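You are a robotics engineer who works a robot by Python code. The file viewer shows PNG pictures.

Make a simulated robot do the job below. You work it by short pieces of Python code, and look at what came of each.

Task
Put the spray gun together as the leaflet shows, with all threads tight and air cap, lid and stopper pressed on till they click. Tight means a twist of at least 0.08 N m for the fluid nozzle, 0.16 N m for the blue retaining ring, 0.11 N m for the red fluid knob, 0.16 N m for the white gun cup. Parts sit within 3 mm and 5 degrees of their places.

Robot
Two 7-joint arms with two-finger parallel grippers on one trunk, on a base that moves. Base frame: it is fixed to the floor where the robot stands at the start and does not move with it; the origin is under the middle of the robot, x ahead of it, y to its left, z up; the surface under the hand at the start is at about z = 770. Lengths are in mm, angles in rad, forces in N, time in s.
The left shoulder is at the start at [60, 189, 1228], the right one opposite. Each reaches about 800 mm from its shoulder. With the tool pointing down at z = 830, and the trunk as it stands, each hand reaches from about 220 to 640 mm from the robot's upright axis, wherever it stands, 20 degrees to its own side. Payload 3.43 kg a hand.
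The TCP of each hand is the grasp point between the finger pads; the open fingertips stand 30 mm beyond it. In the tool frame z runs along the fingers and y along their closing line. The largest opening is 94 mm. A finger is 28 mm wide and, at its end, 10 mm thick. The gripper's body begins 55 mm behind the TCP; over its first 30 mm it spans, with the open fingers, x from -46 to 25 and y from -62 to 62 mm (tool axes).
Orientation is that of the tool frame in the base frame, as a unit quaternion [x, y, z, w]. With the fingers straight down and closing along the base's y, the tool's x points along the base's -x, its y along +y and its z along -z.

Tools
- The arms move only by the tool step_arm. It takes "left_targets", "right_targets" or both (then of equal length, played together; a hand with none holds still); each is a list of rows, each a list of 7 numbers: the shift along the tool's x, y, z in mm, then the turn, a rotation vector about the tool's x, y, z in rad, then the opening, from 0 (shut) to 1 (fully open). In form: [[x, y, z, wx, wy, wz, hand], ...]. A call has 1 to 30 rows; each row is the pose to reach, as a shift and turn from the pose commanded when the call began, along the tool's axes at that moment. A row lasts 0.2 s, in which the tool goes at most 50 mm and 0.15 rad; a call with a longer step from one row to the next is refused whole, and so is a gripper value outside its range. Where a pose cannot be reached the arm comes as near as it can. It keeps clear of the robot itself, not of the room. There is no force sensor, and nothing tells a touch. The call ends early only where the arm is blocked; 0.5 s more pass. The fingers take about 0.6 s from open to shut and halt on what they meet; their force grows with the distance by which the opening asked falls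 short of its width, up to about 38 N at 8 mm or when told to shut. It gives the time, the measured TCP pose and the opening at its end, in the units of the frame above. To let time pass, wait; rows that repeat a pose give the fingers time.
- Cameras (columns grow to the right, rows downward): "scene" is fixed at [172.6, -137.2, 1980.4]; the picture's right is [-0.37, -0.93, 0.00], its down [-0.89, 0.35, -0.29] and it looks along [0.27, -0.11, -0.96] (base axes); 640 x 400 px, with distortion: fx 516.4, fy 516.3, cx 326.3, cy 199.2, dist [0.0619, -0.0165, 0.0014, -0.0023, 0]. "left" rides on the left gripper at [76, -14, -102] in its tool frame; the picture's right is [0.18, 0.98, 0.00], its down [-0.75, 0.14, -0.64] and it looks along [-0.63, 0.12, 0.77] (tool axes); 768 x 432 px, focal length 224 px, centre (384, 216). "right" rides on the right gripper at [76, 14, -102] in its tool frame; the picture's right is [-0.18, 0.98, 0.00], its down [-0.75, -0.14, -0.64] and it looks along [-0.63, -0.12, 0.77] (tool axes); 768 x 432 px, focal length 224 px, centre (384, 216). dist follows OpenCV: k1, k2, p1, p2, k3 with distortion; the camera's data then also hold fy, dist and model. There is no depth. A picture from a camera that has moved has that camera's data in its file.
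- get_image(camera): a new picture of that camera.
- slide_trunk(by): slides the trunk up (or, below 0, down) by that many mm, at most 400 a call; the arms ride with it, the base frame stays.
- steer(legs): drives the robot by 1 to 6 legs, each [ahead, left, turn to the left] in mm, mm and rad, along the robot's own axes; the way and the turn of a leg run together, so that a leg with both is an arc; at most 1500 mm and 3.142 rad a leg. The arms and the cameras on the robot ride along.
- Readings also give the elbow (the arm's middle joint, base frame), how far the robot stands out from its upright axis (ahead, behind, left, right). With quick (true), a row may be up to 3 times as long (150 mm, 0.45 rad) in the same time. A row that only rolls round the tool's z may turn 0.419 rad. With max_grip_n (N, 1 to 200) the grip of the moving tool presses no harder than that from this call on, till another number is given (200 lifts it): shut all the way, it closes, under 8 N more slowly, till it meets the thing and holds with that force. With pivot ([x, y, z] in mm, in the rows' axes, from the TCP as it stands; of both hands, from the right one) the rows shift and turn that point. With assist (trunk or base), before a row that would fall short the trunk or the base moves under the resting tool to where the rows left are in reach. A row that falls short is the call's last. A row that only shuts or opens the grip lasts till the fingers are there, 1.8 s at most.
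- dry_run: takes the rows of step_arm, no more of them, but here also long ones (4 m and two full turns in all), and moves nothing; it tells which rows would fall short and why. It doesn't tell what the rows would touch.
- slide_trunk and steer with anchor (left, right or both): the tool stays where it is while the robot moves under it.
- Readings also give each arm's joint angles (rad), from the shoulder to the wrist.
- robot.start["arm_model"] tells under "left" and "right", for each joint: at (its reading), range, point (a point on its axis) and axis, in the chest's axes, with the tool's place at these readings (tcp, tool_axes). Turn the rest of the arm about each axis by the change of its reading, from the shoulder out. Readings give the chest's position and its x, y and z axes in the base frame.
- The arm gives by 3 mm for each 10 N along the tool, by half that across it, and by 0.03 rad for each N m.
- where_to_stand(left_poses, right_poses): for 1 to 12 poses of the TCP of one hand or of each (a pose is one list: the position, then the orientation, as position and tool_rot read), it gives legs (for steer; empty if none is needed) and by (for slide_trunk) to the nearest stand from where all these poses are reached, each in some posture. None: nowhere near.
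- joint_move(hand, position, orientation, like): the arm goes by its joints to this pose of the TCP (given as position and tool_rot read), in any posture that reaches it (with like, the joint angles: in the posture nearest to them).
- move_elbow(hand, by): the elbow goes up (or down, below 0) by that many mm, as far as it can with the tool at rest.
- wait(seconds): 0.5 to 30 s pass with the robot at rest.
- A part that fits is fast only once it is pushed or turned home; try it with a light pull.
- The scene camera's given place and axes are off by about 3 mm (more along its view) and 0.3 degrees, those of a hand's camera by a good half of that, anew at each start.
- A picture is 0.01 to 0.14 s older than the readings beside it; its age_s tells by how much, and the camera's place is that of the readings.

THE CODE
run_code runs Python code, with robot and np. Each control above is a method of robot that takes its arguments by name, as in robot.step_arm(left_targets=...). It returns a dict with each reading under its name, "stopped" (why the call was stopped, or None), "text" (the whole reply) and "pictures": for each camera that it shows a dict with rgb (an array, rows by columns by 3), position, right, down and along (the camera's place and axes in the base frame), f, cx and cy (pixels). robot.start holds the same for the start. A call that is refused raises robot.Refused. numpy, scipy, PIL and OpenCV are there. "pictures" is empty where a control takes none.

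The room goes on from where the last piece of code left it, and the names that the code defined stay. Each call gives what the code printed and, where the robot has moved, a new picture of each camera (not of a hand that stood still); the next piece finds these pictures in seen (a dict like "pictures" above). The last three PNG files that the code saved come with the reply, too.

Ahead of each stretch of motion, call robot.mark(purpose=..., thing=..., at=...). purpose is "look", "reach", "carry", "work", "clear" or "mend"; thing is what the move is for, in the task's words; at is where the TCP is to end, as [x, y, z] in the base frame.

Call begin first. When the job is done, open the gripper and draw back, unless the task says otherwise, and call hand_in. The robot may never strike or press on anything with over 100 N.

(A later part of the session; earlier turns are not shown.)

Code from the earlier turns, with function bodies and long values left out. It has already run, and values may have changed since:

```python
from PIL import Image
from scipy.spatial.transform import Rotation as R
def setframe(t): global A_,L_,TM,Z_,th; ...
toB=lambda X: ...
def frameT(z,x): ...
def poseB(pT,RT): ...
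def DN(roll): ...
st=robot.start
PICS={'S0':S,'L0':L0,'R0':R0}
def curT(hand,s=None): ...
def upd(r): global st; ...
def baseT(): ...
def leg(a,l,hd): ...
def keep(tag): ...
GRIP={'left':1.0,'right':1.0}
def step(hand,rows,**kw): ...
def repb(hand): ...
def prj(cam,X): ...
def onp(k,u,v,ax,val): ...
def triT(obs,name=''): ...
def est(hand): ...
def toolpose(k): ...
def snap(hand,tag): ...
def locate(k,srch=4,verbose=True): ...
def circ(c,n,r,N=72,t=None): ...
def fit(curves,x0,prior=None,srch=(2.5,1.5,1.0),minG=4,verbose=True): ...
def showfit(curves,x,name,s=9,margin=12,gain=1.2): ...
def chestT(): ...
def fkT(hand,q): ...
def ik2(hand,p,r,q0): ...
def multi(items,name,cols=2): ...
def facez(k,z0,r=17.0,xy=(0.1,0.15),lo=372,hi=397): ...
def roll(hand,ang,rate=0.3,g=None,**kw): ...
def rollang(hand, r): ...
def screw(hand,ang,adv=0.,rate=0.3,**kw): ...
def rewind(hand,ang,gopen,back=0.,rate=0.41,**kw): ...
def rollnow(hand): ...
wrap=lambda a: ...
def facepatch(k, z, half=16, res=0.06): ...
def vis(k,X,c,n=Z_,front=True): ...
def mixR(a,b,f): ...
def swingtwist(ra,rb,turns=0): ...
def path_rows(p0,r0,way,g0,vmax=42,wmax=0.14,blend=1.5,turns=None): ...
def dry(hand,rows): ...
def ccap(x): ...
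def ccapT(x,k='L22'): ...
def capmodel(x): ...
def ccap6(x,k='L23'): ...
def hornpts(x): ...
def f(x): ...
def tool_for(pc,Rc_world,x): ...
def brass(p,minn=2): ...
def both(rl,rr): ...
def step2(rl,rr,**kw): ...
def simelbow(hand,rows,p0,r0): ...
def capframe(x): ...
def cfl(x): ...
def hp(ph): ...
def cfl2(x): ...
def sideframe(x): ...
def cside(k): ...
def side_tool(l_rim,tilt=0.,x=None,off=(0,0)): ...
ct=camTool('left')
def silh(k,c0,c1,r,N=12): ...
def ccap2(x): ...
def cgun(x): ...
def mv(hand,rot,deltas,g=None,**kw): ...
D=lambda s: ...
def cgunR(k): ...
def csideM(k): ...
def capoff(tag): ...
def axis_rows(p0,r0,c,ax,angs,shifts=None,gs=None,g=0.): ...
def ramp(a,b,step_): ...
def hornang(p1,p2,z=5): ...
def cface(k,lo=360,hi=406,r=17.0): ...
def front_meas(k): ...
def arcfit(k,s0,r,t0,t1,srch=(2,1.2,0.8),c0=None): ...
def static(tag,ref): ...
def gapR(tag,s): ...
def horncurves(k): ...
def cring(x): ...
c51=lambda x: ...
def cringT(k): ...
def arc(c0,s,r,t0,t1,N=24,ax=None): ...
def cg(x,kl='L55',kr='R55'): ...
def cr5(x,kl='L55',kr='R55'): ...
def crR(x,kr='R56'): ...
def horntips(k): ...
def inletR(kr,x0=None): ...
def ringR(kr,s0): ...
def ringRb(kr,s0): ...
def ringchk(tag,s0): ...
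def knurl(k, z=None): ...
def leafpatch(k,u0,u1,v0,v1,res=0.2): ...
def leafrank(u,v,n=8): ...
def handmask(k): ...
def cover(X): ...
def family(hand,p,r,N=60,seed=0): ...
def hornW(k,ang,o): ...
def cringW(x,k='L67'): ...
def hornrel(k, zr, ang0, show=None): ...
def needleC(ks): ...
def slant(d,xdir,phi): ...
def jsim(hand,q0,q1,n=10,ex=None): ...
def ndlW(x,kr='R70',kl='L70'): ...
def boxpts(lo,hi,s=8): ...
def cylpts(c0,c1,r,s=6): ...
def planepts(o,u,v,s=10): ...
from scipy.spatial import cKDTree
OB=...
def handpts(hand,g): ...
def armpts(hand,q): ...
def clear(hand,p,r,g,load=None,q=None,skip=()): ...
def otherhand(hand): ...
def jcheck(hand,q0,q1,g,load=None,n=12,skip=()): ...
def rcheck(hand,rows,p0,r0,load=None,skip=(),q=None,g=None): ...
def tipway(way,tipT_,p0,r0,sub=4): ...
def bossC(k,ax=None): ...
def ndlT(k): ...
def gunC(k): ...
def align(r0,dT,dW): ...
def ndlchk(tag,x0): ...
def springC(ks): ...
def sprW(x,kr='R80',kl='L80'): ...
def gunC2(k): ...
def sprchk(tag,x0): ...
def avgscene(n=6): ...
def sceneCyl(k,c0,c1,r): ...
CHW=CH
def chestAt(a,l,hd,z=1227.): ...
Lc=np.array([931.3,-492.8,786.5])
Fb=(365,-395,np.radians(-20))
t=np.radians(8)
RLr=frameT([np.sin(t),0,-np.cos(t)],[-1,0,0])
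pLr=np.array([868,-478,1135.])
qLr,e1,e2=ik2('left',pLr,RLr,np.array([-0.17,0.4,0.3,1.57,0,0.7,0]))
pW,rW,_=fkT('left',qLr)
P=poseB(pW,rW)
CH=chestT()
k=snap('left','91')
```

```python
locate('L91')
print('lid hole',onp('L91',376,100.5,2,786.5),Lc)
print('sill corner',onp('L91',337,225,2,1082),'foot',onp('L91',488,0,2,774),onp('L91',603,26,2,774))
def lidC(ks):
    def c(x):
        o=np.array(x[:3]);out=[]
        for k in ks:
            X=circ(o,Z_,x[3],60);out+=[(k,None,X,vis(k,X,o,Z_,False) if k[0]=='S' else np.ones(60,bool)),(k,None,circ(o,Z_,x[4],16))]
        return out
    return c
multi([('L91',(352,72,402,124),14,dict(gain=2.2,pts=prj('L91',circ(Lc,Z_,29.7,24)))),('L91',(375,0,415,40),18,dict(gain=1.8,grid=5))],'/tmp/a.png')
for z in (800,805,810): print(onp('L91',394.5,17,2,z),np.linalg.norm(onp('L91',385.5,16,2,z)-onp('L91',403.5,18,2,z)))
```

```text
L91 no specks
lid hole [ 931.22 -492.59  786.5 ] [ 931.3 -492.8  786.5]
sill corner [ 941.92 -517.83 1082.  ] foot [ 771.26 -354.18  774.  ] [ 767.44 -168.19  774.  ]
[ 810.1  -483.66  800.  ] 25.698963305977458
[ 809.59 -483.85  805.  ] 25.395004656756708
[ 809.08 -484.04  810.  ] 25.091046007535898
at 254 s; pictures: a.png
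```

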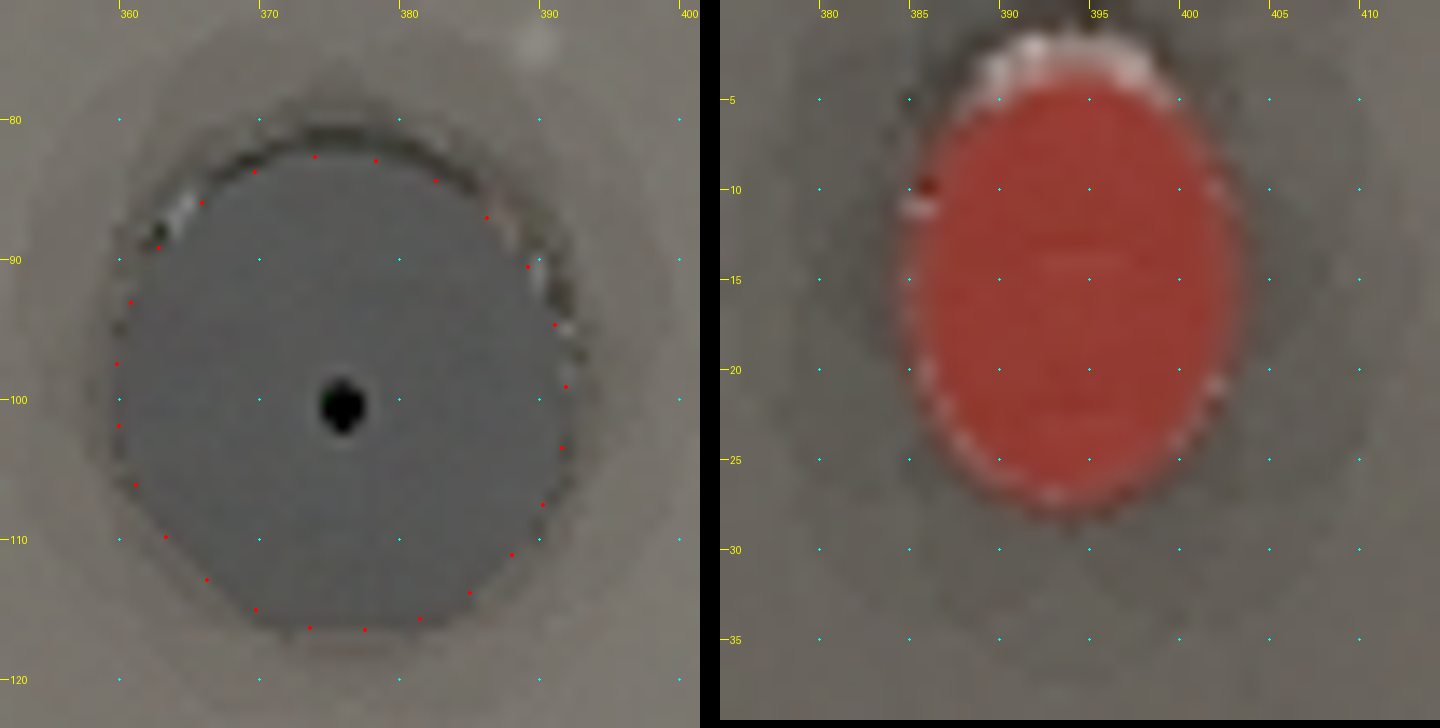

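```python
SC=triT([('L58',222.3,79.3),('L45',274.3,151.7),('L17',231.6,99),('L15',469.3,170.3),('L49',501.7,139.5),('L10',559.7,31.7),('L91',340,224.5)],'sill corner')
print(onp('L91',340,224.5,2,1052),onp('L91',420,232,2,1052),onp('L91',337,242,2,1082),onp('L91',700,258,2,1052))
multi([('L91',(320,205,440,265),10,dict(gain=0.7,pts=prj('L91',[[968,-505,1052],[968,-505,1082],[968,-450,1052],[968,-450,1082]])))],'/tmp/a.png')
Kc=np.array([808.7,-484,805.]);OB['knob']=cylpts([808.7,-484,772],Kc,13.5,4)
OB['leafD']=np.vstack([planepts([578,-597,772],np.array([0,432,0]),np.array([155,0,265]),8),planepts([579,-597,774],np.array([0,440,0]),np.array([193,0,0]))])
TREE={k:cKDTree(v) for k,v in OB.items()};otherhand('right')
def tiltR(deg,az=0.,xaz=None):
    t=np.radians(deg);u=np.array([np.cos(az),np.sin(az),0]);return frameT(u*np.sin(t)-Z_*np.cos(t),-u)
p0,r0=est('left')
RLg=tiltR(11,-0.2);pLg=Lc+[0,0,-8.5]-RLg@[0,0,28.3]
for tl in (4,7):
  way=[(np.array([872,-487,1060.]),tiltR(tl),0.8),(np.array([878,-488,945.]),tiltR(tl),0.85),(pLg+[-22,3,85],tiltR(10,-0.15),0.85),(pLg+[-6,1,45],RLg,0.85,20)]
  rows=path_rows(p0,r0,way,GRIP['left'],vmax=36,blend=2)
  q=rcheck('left',rows,p0,r0);print()
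rcheck('left',[[0,0,0,0,0,0,0.85]],pLg,RLg,q=q,skip=('table',))
```

```text
sill corner [ 975.15 -517.79 1054.17] res [ 0.3   0.18 -0.63 -0.78  0.62 -0.85 -0.25 -0.24 -0.06 -0.41  0.79 -0.52  0.16  0.18]
[ 977.53 -518.21 1052.  ] [ 972.95 -421.15 1052.  ] [ 970.82 -517.22 1082.  ] [ 954.02  -31.37 1052.  ]
0 [ 857. -486. 1125.] [-0.24  0.41  0.35  1.46 -0.1   0.83  0.65]  [(94, 'sill'), (127, 'leafD'), (128, 'wall')]
1 [ 862. -487. 1103.] [-0.23  0.46  0.35  1.44 -0.09  0.8   0.64]  [(89, 'sill'), (122, 'wall'), (123, 'leafD')]
2 [ 869. -487. 1070.] [-0.22  0.55  0.35  1.41 -0.07  0.76  0.61]  [(74, 'sill'), (109, 'leafD'), (114, 'wall')]
3 [ 873. -487. 1037.] [-0.21  0.63  0.35  1.39 -0.06  0.71  0.6 ]  [(55, 'sill'), (81, 'leafD'), (109, 'wall')]
4 [ 875. -487. 1004.] [-0.21  0.71  0.36  1.38 -0.06  0.64  0.61]  [(51, 'sill'), (53, 'leafD'), (107, 'wall')]
5 [ 877. -488.  971.] [-0.21  0.79  0.36  1.35 -0.07  0.58  0.61]  [(35, 'leafD'), (50, 'sill'), (105, 'wall')]
6 [ 883. -488.  939.] [-0.2   0.87  0.36  1.32 -0.09  0.51  0.6 ]  [(36, 'leafD'), (47, 'sill'), (98, 'wall')]
7 [ 895. -489.  909.] [-0.2   0.95  0.36  1.27 -0.13  0.43  0.57]  [(38, 'leafD'), (40, 'sill'), (85, 'wall')]
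8 [ 906. -489.  885.] [-0.19  1.03  0.36  1.21 -0.17  0.38  0.54]  [(39, 'sill'), (54, 'leafD'), (73, 'wall')]
9 [ 914. -490.  867.] [-0.18  1.09  0.36  1.15 -0.18  0.37  0.51]  [(42, 'sill'), (64, 'table'), (65, 'wall')]
10 [ 918. -491.  855.] [-0.18  1.14  0.36  1.11 -0.17  0.37  0.49]  [(40, 'sill'), (52, 'table'), (61, 'wall')]
11 [ 920. -491.  851.] [-0.18  1.15  0.36  1.09 -0.17  0.37  0.48]  [(39, 'sill'), (48, 'table'), (59, 'wall')]

0 [ 857. -486. 1125.] [-0.24  0.4   0.35  1.46 -0.11  0.82  0.66]  [(94, 'sill'), (127, 'leafD'), (128, 'wall')]
1 [ 862. -487. 1103.] [-0.24  0.46  0.35  1.46 -0.11  0.77  0.66]  [(88, 'sill'), (123, 'wall'), (124, 'leafD')]
2 [ 869. -487. 1070.] [-0.23  0.53  0.35  1.45 -0.11  0.71  0.65]  [(77, 'sill'), (104, 'leafD'), (116, 'wall')]
3 [ 873. -487. 1037.] [-0.22  0.61  0.36  1.44 -0.11  0.64  0.66]  [(58, 'sill'), (74, 'leafD'), (112, 'wall')]
4 [ 875. -487. 1004.] [-0.22  0.69  0.36  1.43 -0.12  0.57  0.67]  [(46, 'leafD'), (54, 'sill'), (110, 'wall')]
5 [ 877. -488.  971.] [-0.22  0.77  0.36  1.4  -0.13  0.51  0.68]  [(31, 'leafD'), (54, 'sill'), (108, 'wall')]
6 [ 883. -488.  939.] [-0.21  0.86  0.36  1.36 -0.15  0.46  0.66]  [(31, 'leafD'), (51, 'sill'), (101, 'wall')]
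7 [ 895. -489.  909.] [-0.2   0.95  0.36  1.29 -0.17  0.41  0.6 ]  [(36, 'leafD'), (42, 'sill'), (86, 'wall')]
8 [ 906. -489.  885.] [-0.19  1.03  0.36  1.22 -0.18  0.38  0.55]  [(39, 'sill'), (54, 'leafD'), (74, 'wall')]
9 [ 914. -490.  867.] [-0.18  1.09  0.36  1.15 -0.18  0.37  0.51]  [(42, 'sill'), (64, 'table'), (65, 'wall')]
10 [ 918. -491.  855.] [-0.18  1.14  0.36  1.11 -0.17  0.37  0.49]  [(40, 'sill'), (52, 'table'), (61, 'wall')]
11 [ 920. -491.  851.] [-0.18  1.15  0.36  1.09 -0.17  0.37  0.48]  [(39, 'sill'), (48, 'table'), (59, 'wall')]

0 [ 926. -492.  806.] [-0.17  1.31  0.35  0.92 -0.16  0.38  0.47]  [(40, 'sill'), (52, 'wall'), (57, 'leafD')]
at 254 s; pictures: a.png
```

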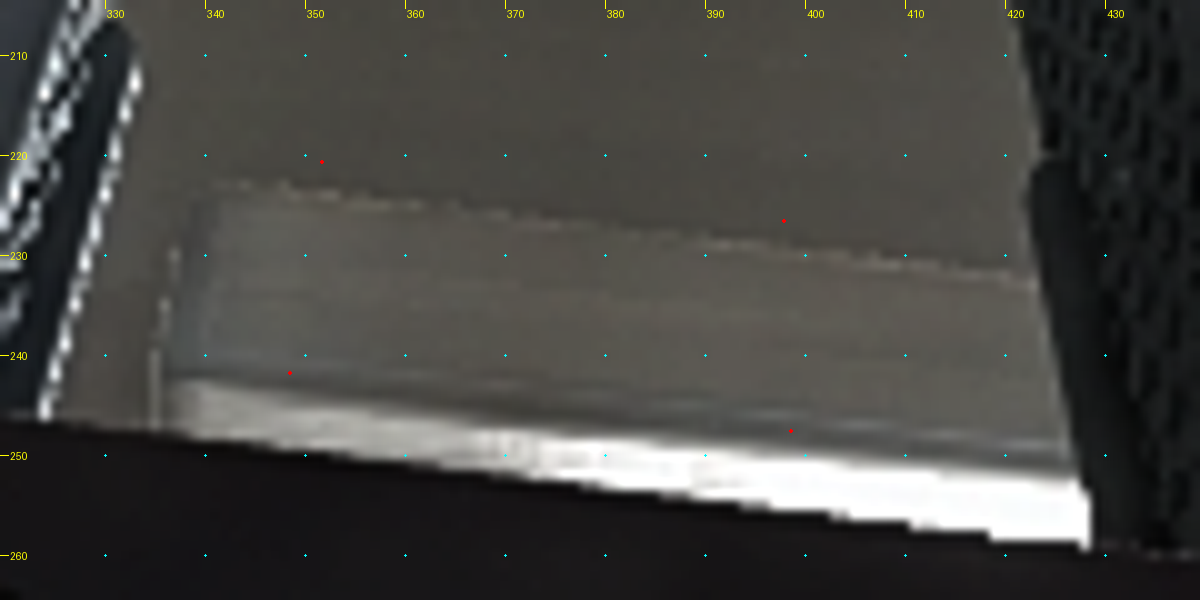

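```python
OB['sill']=boxpts([973,-518,1052],[1025,1080,1083],12);TREE['sill']=cKDTree(OB['sill'])
RLg=tiltR(8);pLg=Lc+[0,0,-7]-RLg@[0,0,28.3]
way=[(np.array([880,-488,1060.]),tiltR(6),0.75),(np.array([887,-489,945.]),tiltR(6),0.85),(pLg+[-19,2,85],tiltR(8),0.85),(pLg+[-6,0,45],RLg,0.85,20)]
rows=path_rows(p0,r0,way,GRIP['left'],vmax=36,blend=2)
q=rcheck('left',rows,p0,r0);rcheck('left',[[0,0,0,0,0,0,0.85]],pLg,RLg,q=q,skip=('table',))
if dry('left',rows):
    robot.mark(purpose='reach',thing='black lid',at=list(toB(pLg)))
    step('left',rows,max_grip_n=20)
    k=snap('left','92');repb('left');print(pLg+[-6,0,45],RLg[:,2])
    multi([(k,(325,75,440,190),9,dict(gain=2.2,pts=prj(k,circ(Lc,Z_,29.7,24))))],'/tmp/a.png')
```

```text
0 [ 858. -486. 1126.] [-0.24  0.41  0.35  1.46 -0.11  0.82  0.65]  [(99, 'sill'), (127, 'wall'), (128, 'leafD')]
1 [ 865. -487. 1104.] [-0.23  0.46  0.35  1.44 -0.1   0.79  0.64]  [(90, 'sill'), (120, 'wall'), (127, 'leafD')]
2 [ 875. -488. 1073.] [-0.22  0.55  0.35  1.41 -0.09  0.74  0.63]  [(77, 'sill'), (110, 'leafD'), (110, 'wall')]
3 [ 881. -488. 1041.] [-0.21  0.63  0.35  1.39 -0.09  0.69  0.63]  [(55, 'sill'), (82, 'leafD'), (103, 'wall')]
4 [ 883. -488. 1008.] [-0.21  0.7   0.36  1.37 -0.09  0.62  0.63]  [(50, 'sill'), (56, 'leafD'), (101, 'wall')]
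5 [ 885. -489.  975.] [-0.21  0.78  0.36  1.35 -0.1   0.57  0.64]  [(41, 'leafD'), (49, 'sill'), (99, 'wall')]
6 [ 891. -489.  943.] [-0.2   0.87  0.36  1.3  -0.12  0.52  0.65]  [(42, 'leafD'), (48, 'sill'), (94, 'wall')]
7 [ 900. -490.  912.] [-0.2   0.97  0.36  1.22 -0.14  0.49  0.67]  [(44, 'sill'), (47, 'leafD'), (85, 'wall')]
8 [ 910. -491.  887.] [-0.19  1.05  0.36  1.14 -0.15  0.48  0.67]  [(40, 'sill'), (61, 'leafD'), (76, 'wall')]
9 [ 916. -492.  869.] [-0.19  1.12  0.36  1.07 -0.15  0.48  0.67]  [(37, 'sill'), (66, 'table'), (70, 'wall')]
10 [ 920. -493.  857.] [-0.18  1.16  0.35  1.02 -0.15  0.49  0.66]  [(35, 'sill'), (54, 'table'), (67, 'wall')]
11 [ 921. -493.  853.] [-0.18  1.18  0.35  1.   -0.15  0.49  0.66]  [(34, 'sill'), (50, 'table'), (65, 'wall')]
0 [ 927. -493.  808.] [-0.18  1.34  0.35  0.83 -0.14  0.51  0.65]  [(35, 'sill'), (59, 'wall'), (60, 'leafD')]
12 rows: every row is in reach
left T [ 922.36 -493.04  852.51] rd [ 921.89 -492.32  851.7 ] z [0.1354, 0.0015, -0.9908] x [-0.9908, -0.0001, -0.1354] w 80.2 q [-0.18, 1.159, 0.394, 0.977, -0.147, 0.497, 0.658] t 257.4
[ 921.36 -492.8   852.52] [ 0.14  0.   -0.99]
at 257 s; pictures: scene, left, a.png
```

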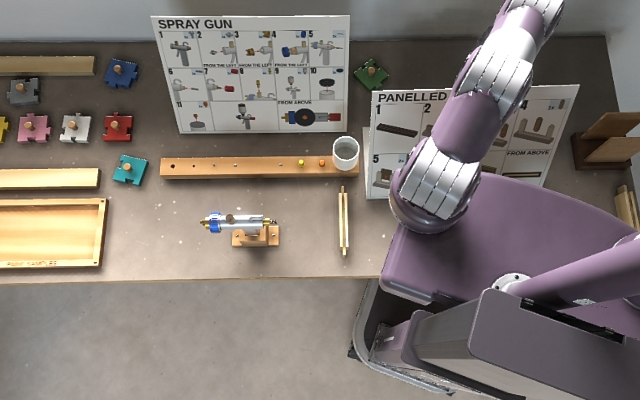

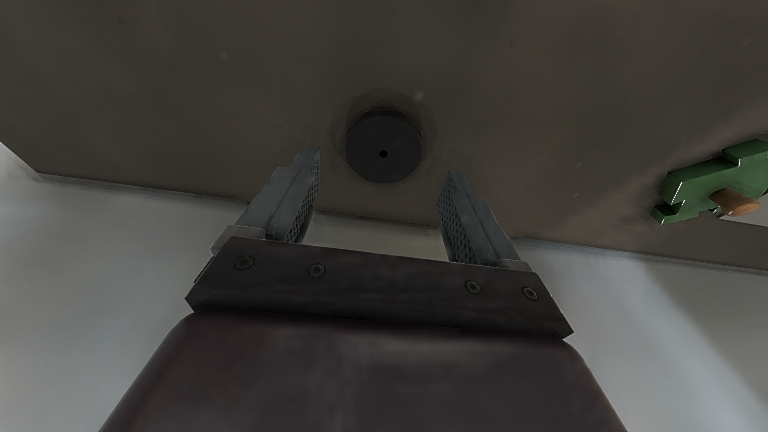

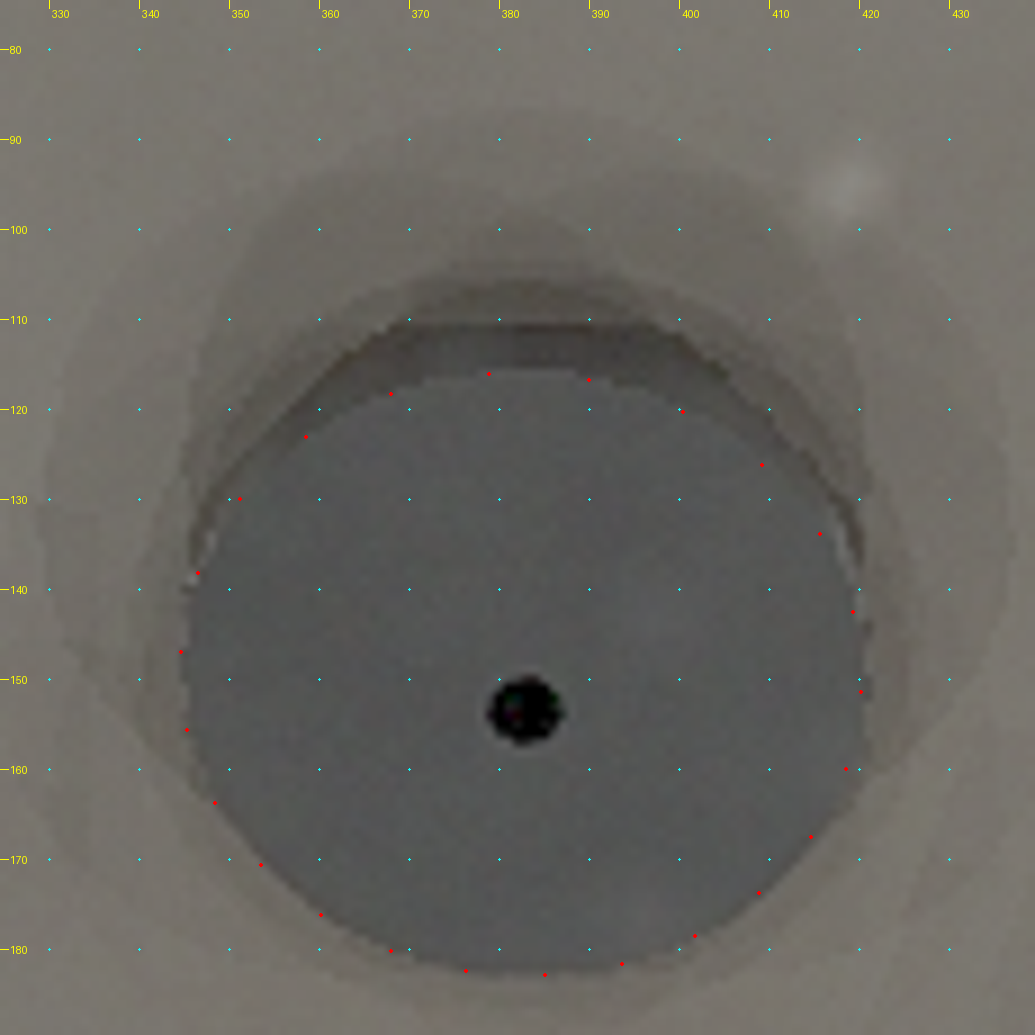

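```python
def lidC(ks):
    def c(x):
        o=np.array(x[:3]);out=[]
        for k in ks:
            X=circ(o,Z_,x[3],72);out+=[(k,None,X),(k,None,circ(o,Z_,x[4],16))]
            if k=='L92':
                X=circ(o-[0,0,x[5]],Z_,x[3],72);u,v=prj(k,X).T;out.append((k,None,X,v<v.min()+14))
        return out
    return c
xl=fit(lidC(['L91','L92']),[*Lc,29.8,3.2,9],minG=1.5,srch=(2,1.5,1))
showfit(lidC(['L92']),xl,'/tmp/a.png',s=10,gain=2.2)
print(triT([('S88',485.6,65.7),('L66',215,42),('L67',230,21),('L91',376,100.5),('L92',382.8,153.5)],'lid hole'))
print(triT([('L91',389.3,74),('L92',418.3,95)],'speck'))
for k in ('L66','L55','L67'): pass
multi([(k,b,16,dict(gain=2.2,grid=5,pts=prj(k,np.vstack([circ(xl[:3]-[0,0,dz],Z_,rr,16) for dz,rr in ((0,29.8),(xl[5],29.8),(xl[2]-771.6,27))])))) for k,b in (('L66',(195,30,235,60)),('L55',(230,83,268,108)))],'/tmp/b.png')
```

```text
fit [ 932.22 -492.23  784.88   30.35    3.28    9.31] n [66, 16, 64, 16, 16] rms px 0.38 sd [0.3  0.06 0.5  0.1  0.06 0.29]
lid hole [ 931.23 -492.45  786.51] res [-0.05  0.1   0.    0.39  0.19 -0.32  0.08  0.02 -0.05  0.08]
[ 931.23 -492.45  786.51]
speck [ 886.82 -476.25  778.76] res [-0.03  0.03  0.01 -0.01]
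[ 886.82 -476.25  778.76]
at 257 s; pictures: a.png, b.png
```

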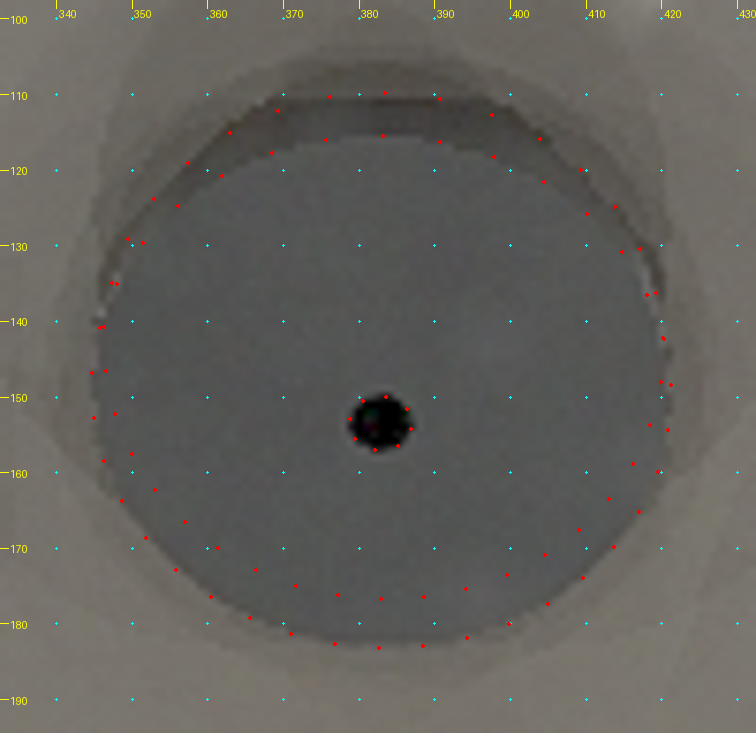

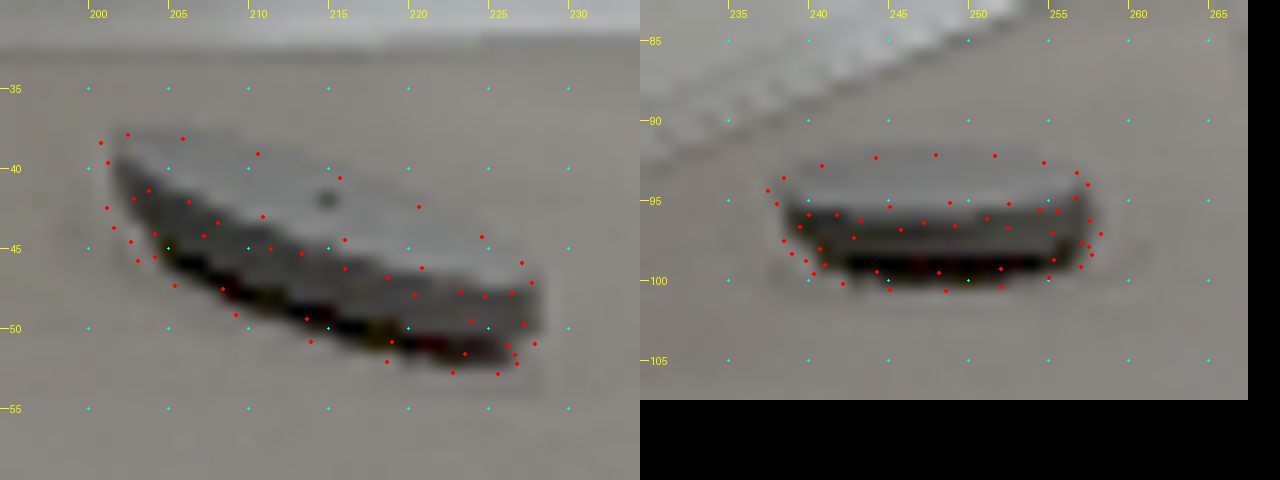

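```python
Lc=np.array([931.5,-492.4,786.1]);pLg=Lc+[0,0,-7.6]-RLg@[0,0,28.3]
p0,r0=toolpose('L92');p0=(p0+curT('left')[0])/2;dlt=toolpose('L92')[0]-p0
rows=path_rows(toolpose('L92')[0],r0,[(pLg+[0,0,0.3],RLg,0.76)],GRIP['left'],vmax=14);rows+=[rows[-1][:6]+[0.0]]
step('left',rows)
k=snap('left','93');repb('left');print(pLg)
def lidT(k):
    def c(x):
        Rm=R.from_rotvec([x[3],x[4],0]).as_matrix();T=lambda X:np.array(X)@Rm.T+x[:3]
        X=T(circ([0,0,0],[0,0,1],30.0,72));u,v=prj(ct,X).T;X2=T(circ([0,0,9],[0,0,1],30.0,72));u2,v2=prj(ct,X2).T
        return [(k,ct,X,np.abs(u-u.mean())<40),(k,ct,T(circ([0,0,0],[0,0,1],3.25,16))),(k,ct,X2,v2<v2.min()+14)]
    return c
p0,r0=toolpose(k);lt0=r0.T@(Lc-p0);nl=r0.T@np.array([0,0,-1.]);print(lt0,nl)
xl93=fit(lidT(k),[*lt0,-nl[1],nl[0]],prior=[2,2,1,0.03,0.03],minG=1.5,srch=(3,1.5,1))
showfit(lidT(k),xl93,'/tmp/a.png',s=8,gain=2.2,margin=22)
```

```text
left T [ 927.65 -492.53  807.39] rd [ 927.49 -492.43  806.6 ] z [0.1426, -0.0037, -0.9898] x [-0.9898, 0.001, -0.1426] w 59.2 q [-0.173, 1.323, 0.356, 0.853, -0.15, 0.485, 0.656] t 260.1
[ 927.56 -492.4   806.52]
[-0.78  0.21 21.62] [0.14 0.   0.99]
fit [-1.18  0.17 21.26 -0.    0.15] n [44, 16, 10] rms px 0.2 sd [0.19 0.06 0.34 0.   0.  ]
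at 260 s; pictures: scene, left, a.png
```

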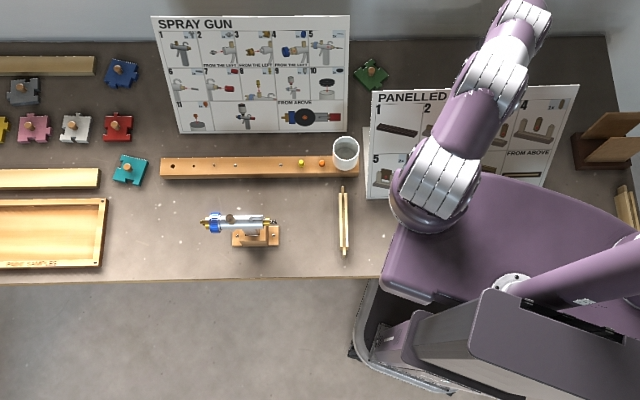

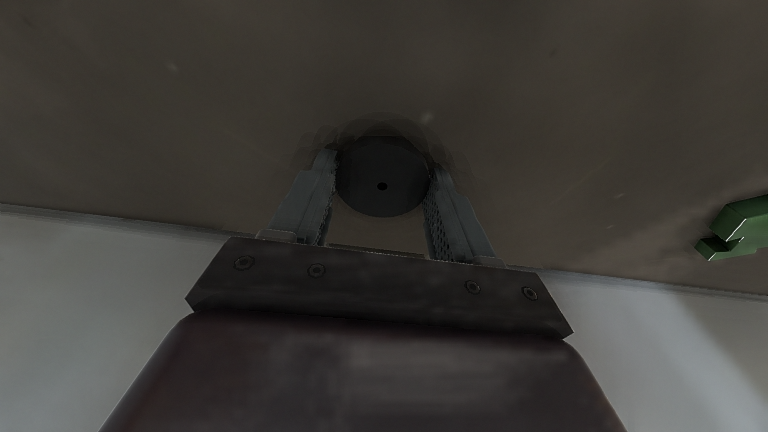

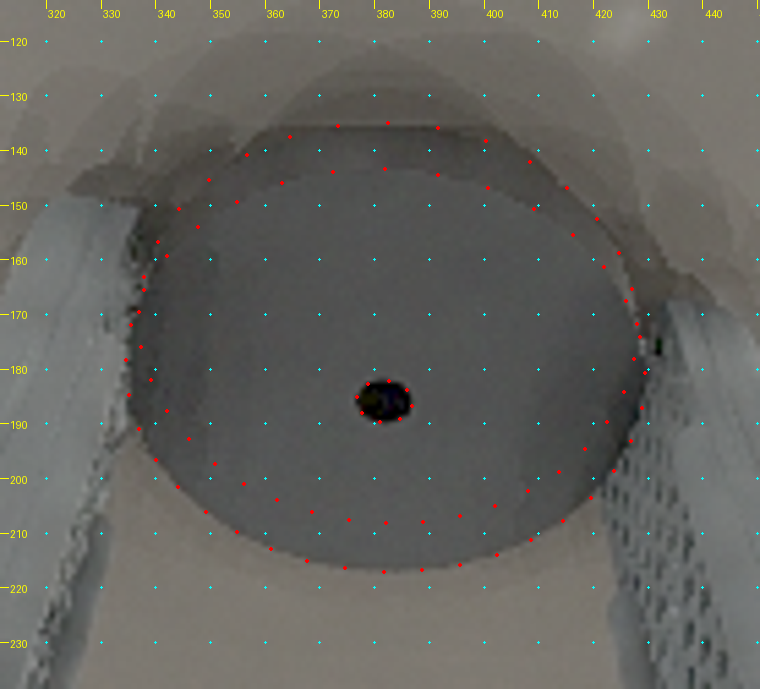

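```python
robot.mark(purpose='carry',thing='black lid',at=list(toB([865,-400,1135])))
mv('left',r0,[[-0.3,0,3],[-1.5,0,11],[-3,0,22],[-4.5,0,30]])
k=snap('left','94');repb('left')
xl94=fit(lidT(k),xl93,prior=[2,2,1,0.03,0.03],minG=1.5,srch=(3,1.5,1))
showfit(lidT(k),xl94,'/tmp/a.png',s=8,gain=2.2,margin=22)
# options for the right hand at the knob
TREE.pop('other',None);TREE['knob']=cKDTree(OB['knob'])
CHF=CH;pK=np.array([808.7,-484,815.])
for (a,l,hd,z) in ((351,-401,-20,1225),(400,-330,0,1225),(400,-330,0,1300),(400,-330,0,1350),(400,-330,0,1400),(390,-400,10,1350),(380,-450,25,1300),(380,-500,30,1350),(410,-300,0,1380)):
    CH=chestAt(a,l,np.radians(hd),z);out=[]
    for dz in (0,60,320):
        q,e1,e2=ik2('right',pK+[0,0,dz],DN(np.pi),np.array([0,1,0.3,1.3,0,0.4,2.8]));q,e1,e2=ik2('right',pK+[0,0,dz],DN(np.pi/2),np.array([0,1,0.3,1.3,0,0.4,1.5]))
        out.append((np.round(q,2).tolist(),round(e1),clear('right',pK+[0,0,dz],DN(np.pi),0.5,None,q,skip=('table','knob'))[:1]))
    print((a,l,hd,z));[print('   ',o) for o in out]
CH=CHF
```

```text
left T [ 922.98 -493.83  839.49] rd [ 923.61 -493.48  838.9 ] z [0.1422, -0.0006, -0.9898] x [-0.9898, 0.0005, -0.1422] w 59.2 q [-0.18, 1.201, 0.393, 0.944, -0.154, 0.48, 0.667] t 261.5
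fit [-1.41  0.22 21.63 -0.    0.14] n [40, 16, 18] rms px 0.16 sd [0.14 0.05 0.27 0.   0.  ]
(351, -401, -20, 1225)
    ([-0.59, 1.29, 0.29, 1.01, 0.0, 0.55, 1.81], 0, [(4, 'leafD')])
    ([-0.59, 1.11, 0.29, 1.16, 0.0, 0.58, 1.81], 0, [(31, 'leafD')])
    ([-0.59, 0.73, -0.12, 1.54, 0.0, 0.96, 1.81], 4, [(93, 'leafD')])
(400, -330, 0, 1225)
    ([-0.1, 1.1, 0.32, 1.67, 0.02, 0.05, 1.65], 0, [(20, 'leafD')])
    ([-0.1, 0.91, 0.32, 1.8, 0.01, 0.12, 1.66], 0, [(31, 'leafD')])
    ([-0.1, 0.2, 0.29, 1.86, 0.0, 0.79, 1.67], 0, [(93, 'leafD')])
(400, -330, 0, 1300)
    ([-0.1, 1.34, 0.32, 1.46, 0.04, 0.03, 1.63], 0, [(21, 'leafD')])
    ([-0.1, 1.15, 0.32, 1.63, 0.02, 0.04, 1.64], 0, [(31, 'leafD')])
    ([-0.1, 0.36, 0.3, 1.93, 0.0, 0.55, 1.67], 0, [(93, 'leafD')])
(400, -330, 0, 1350)
    ([-0.1, 1.51, 0.32, 1.27, 0.02, 0.05, 1.65], 0, [(20, 'leafD')])
    ([-0.1, 1.31, 0.32, 1.49, 0.04, 0.03, 1.63], 0, [(31, 'leafD')])
    ([-0.1, 0.5, 0.31, 1.93, 0.0, 0.4, 1.67], 0, [(93, 'leafD')])
(400, -330, 0, 1400)
    ([-0.1, 1.69, 0.31, 1.04, 0.01, 0.11, 1.66], 0, [(19, 'leafD')])
    ([-0.1, 1.47, 0.32, 1.31, 0.02, 0.04, 1.64], 0, [(31, 'leafD')])
    ([-0.1, 0.65, 0.31, 1.91, 0.0, 0.28, 1.66], 0, [(93, 'leafD')])
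(390, -400, 10, 1350)
    ([-0.1, 1.5, 0.31, 1.32, 0.15, 0.01, 1.69], 0, [(22, 'leafD')])
    ([-0.1, 1.29, 0.34, 1.52, 0.1, -0.01, 1.74], 0, [(31, 'leafD')])
    ([-0.1, 0.48, 0.31, 1.98, 0.0, 0.37, 1.84], 0, [(93, 'leafD')])
(380, -450, 25, 1300)
    ([0.08, 1.32, 0.33, 1.59, -0.0, -0.1, 1.93], 0, [(24, 'leafD')])
    ([0.08, 1.13, 0.33, 1.77, -0.0, -0.08, 1.93], 0, [(31, 'leafD')])
    ([0.08, 0.29, 0.3, 2.08, 0.0, 0.47, 1.93], 0, [(93, 'leafD')])
(380, -500, 30, 1350)
    ([0.04, 1.49, 0.32, 1.39, 0.0, -0.06, 2.05], 0, [(24, 'leafD')])
    ([0.04, 1.29, 0.33, 1.61, 0.0, -0.08, 2.06], 0, [(31, 'leafD')])
    ([0.04, 0.45, 0.31, 2.06, 0.0, 0.32, 2.05], 0, [(93, 'leafD')])
(410, -300, 0, 1380)
    ([-0.01, 1.6, 0.32, 1.19, 0.02, 0.04, 1.56], 0, [(21, 'leafD')])
    ([-0.01, 1.4, 0.32, 1.43, 0.01, -0.01, 1.57], 0, [(31, 'leafD')])
    ([-0.01, 0.57, 0.31, 1.97, 0.0, 0.29, 1.58], 0, [(93, 'leafD')])
at 261 s; pictures: scene, left, a.png
```

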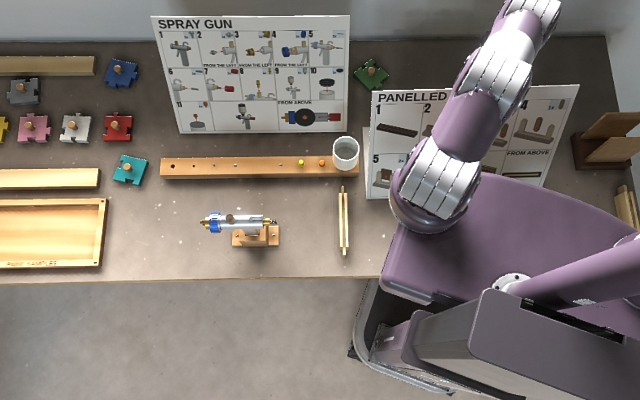

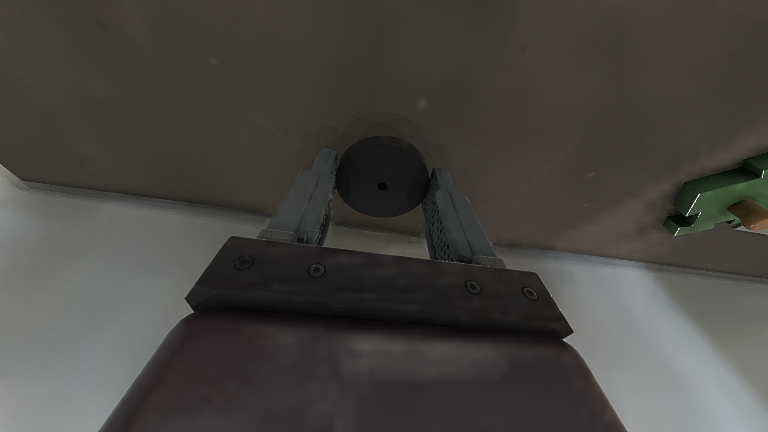

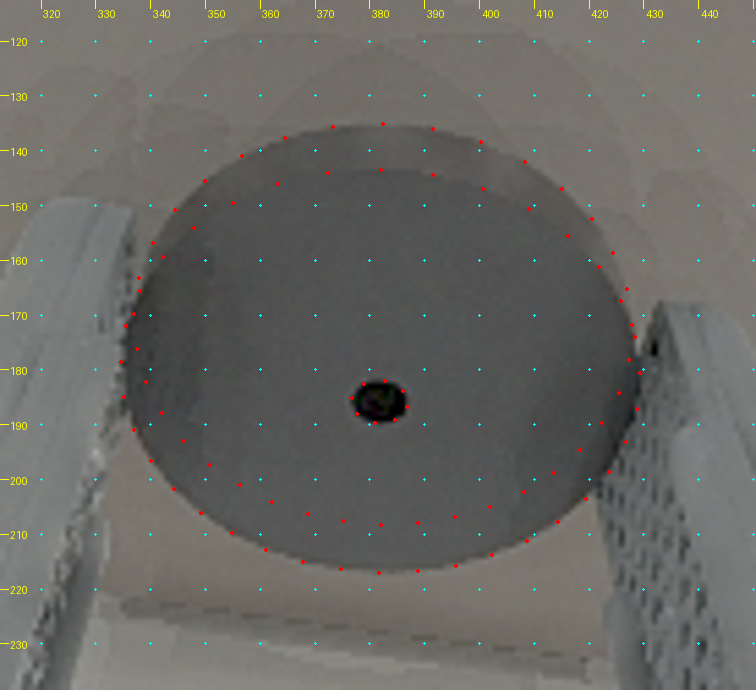

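```python
def armpts(hand,q):
    pts=fkT(hand,q)[2];return np.vstack([cylpts(pts[4],pts[5],44,12),cylpts(pts[3],pts[4],58,15),cylpts(pts[2],pts[3],65,18)])
CH=CHW
def overlay(k,hand,q,box,s):
    p,r,pts=fkT(hand,q);P=np.vstack([pts,p[None]])
    ex=[X for a,b,rr in ((pts[4],pts[5],44),(p-r[:,2]*135,p-r[:,2]*205,45),(pts[3],pts[4],58)) for X in silh(k,a,b,rr,10)]
    return (k,box,s,dict(pts=np.vstack([prj(k,P)]+[prj(k,X) for X in ex]),grid=0))
PICS['S90']=dict(PICS['S88'])
it=[overlay('S88','right',np.array(PICS['R88']['st']['right_joint angles']),(280,170,480,330),4),overlay('S88','left',np.array(PICS['L88']['st']['left_joint angles']),(0,150,200,310),4),
 overlay('R55','left',np.array(PICS['L55']['st']['left_joint angles']),(280,170,480,330),4),overlay('L88','right',np.array(PICS['R88']['st']['right_joint angles']),(350,0,500,120),5.3)]
multi(it,'/tmp/a.png')
CH=CHF
k='R78';multi([('R70',(480,60,768,320),4,dict(gain=1.5,grid=0))],'/tmp/b.png')
```

```text
at 261 s; pictures: a.png, b.png
```

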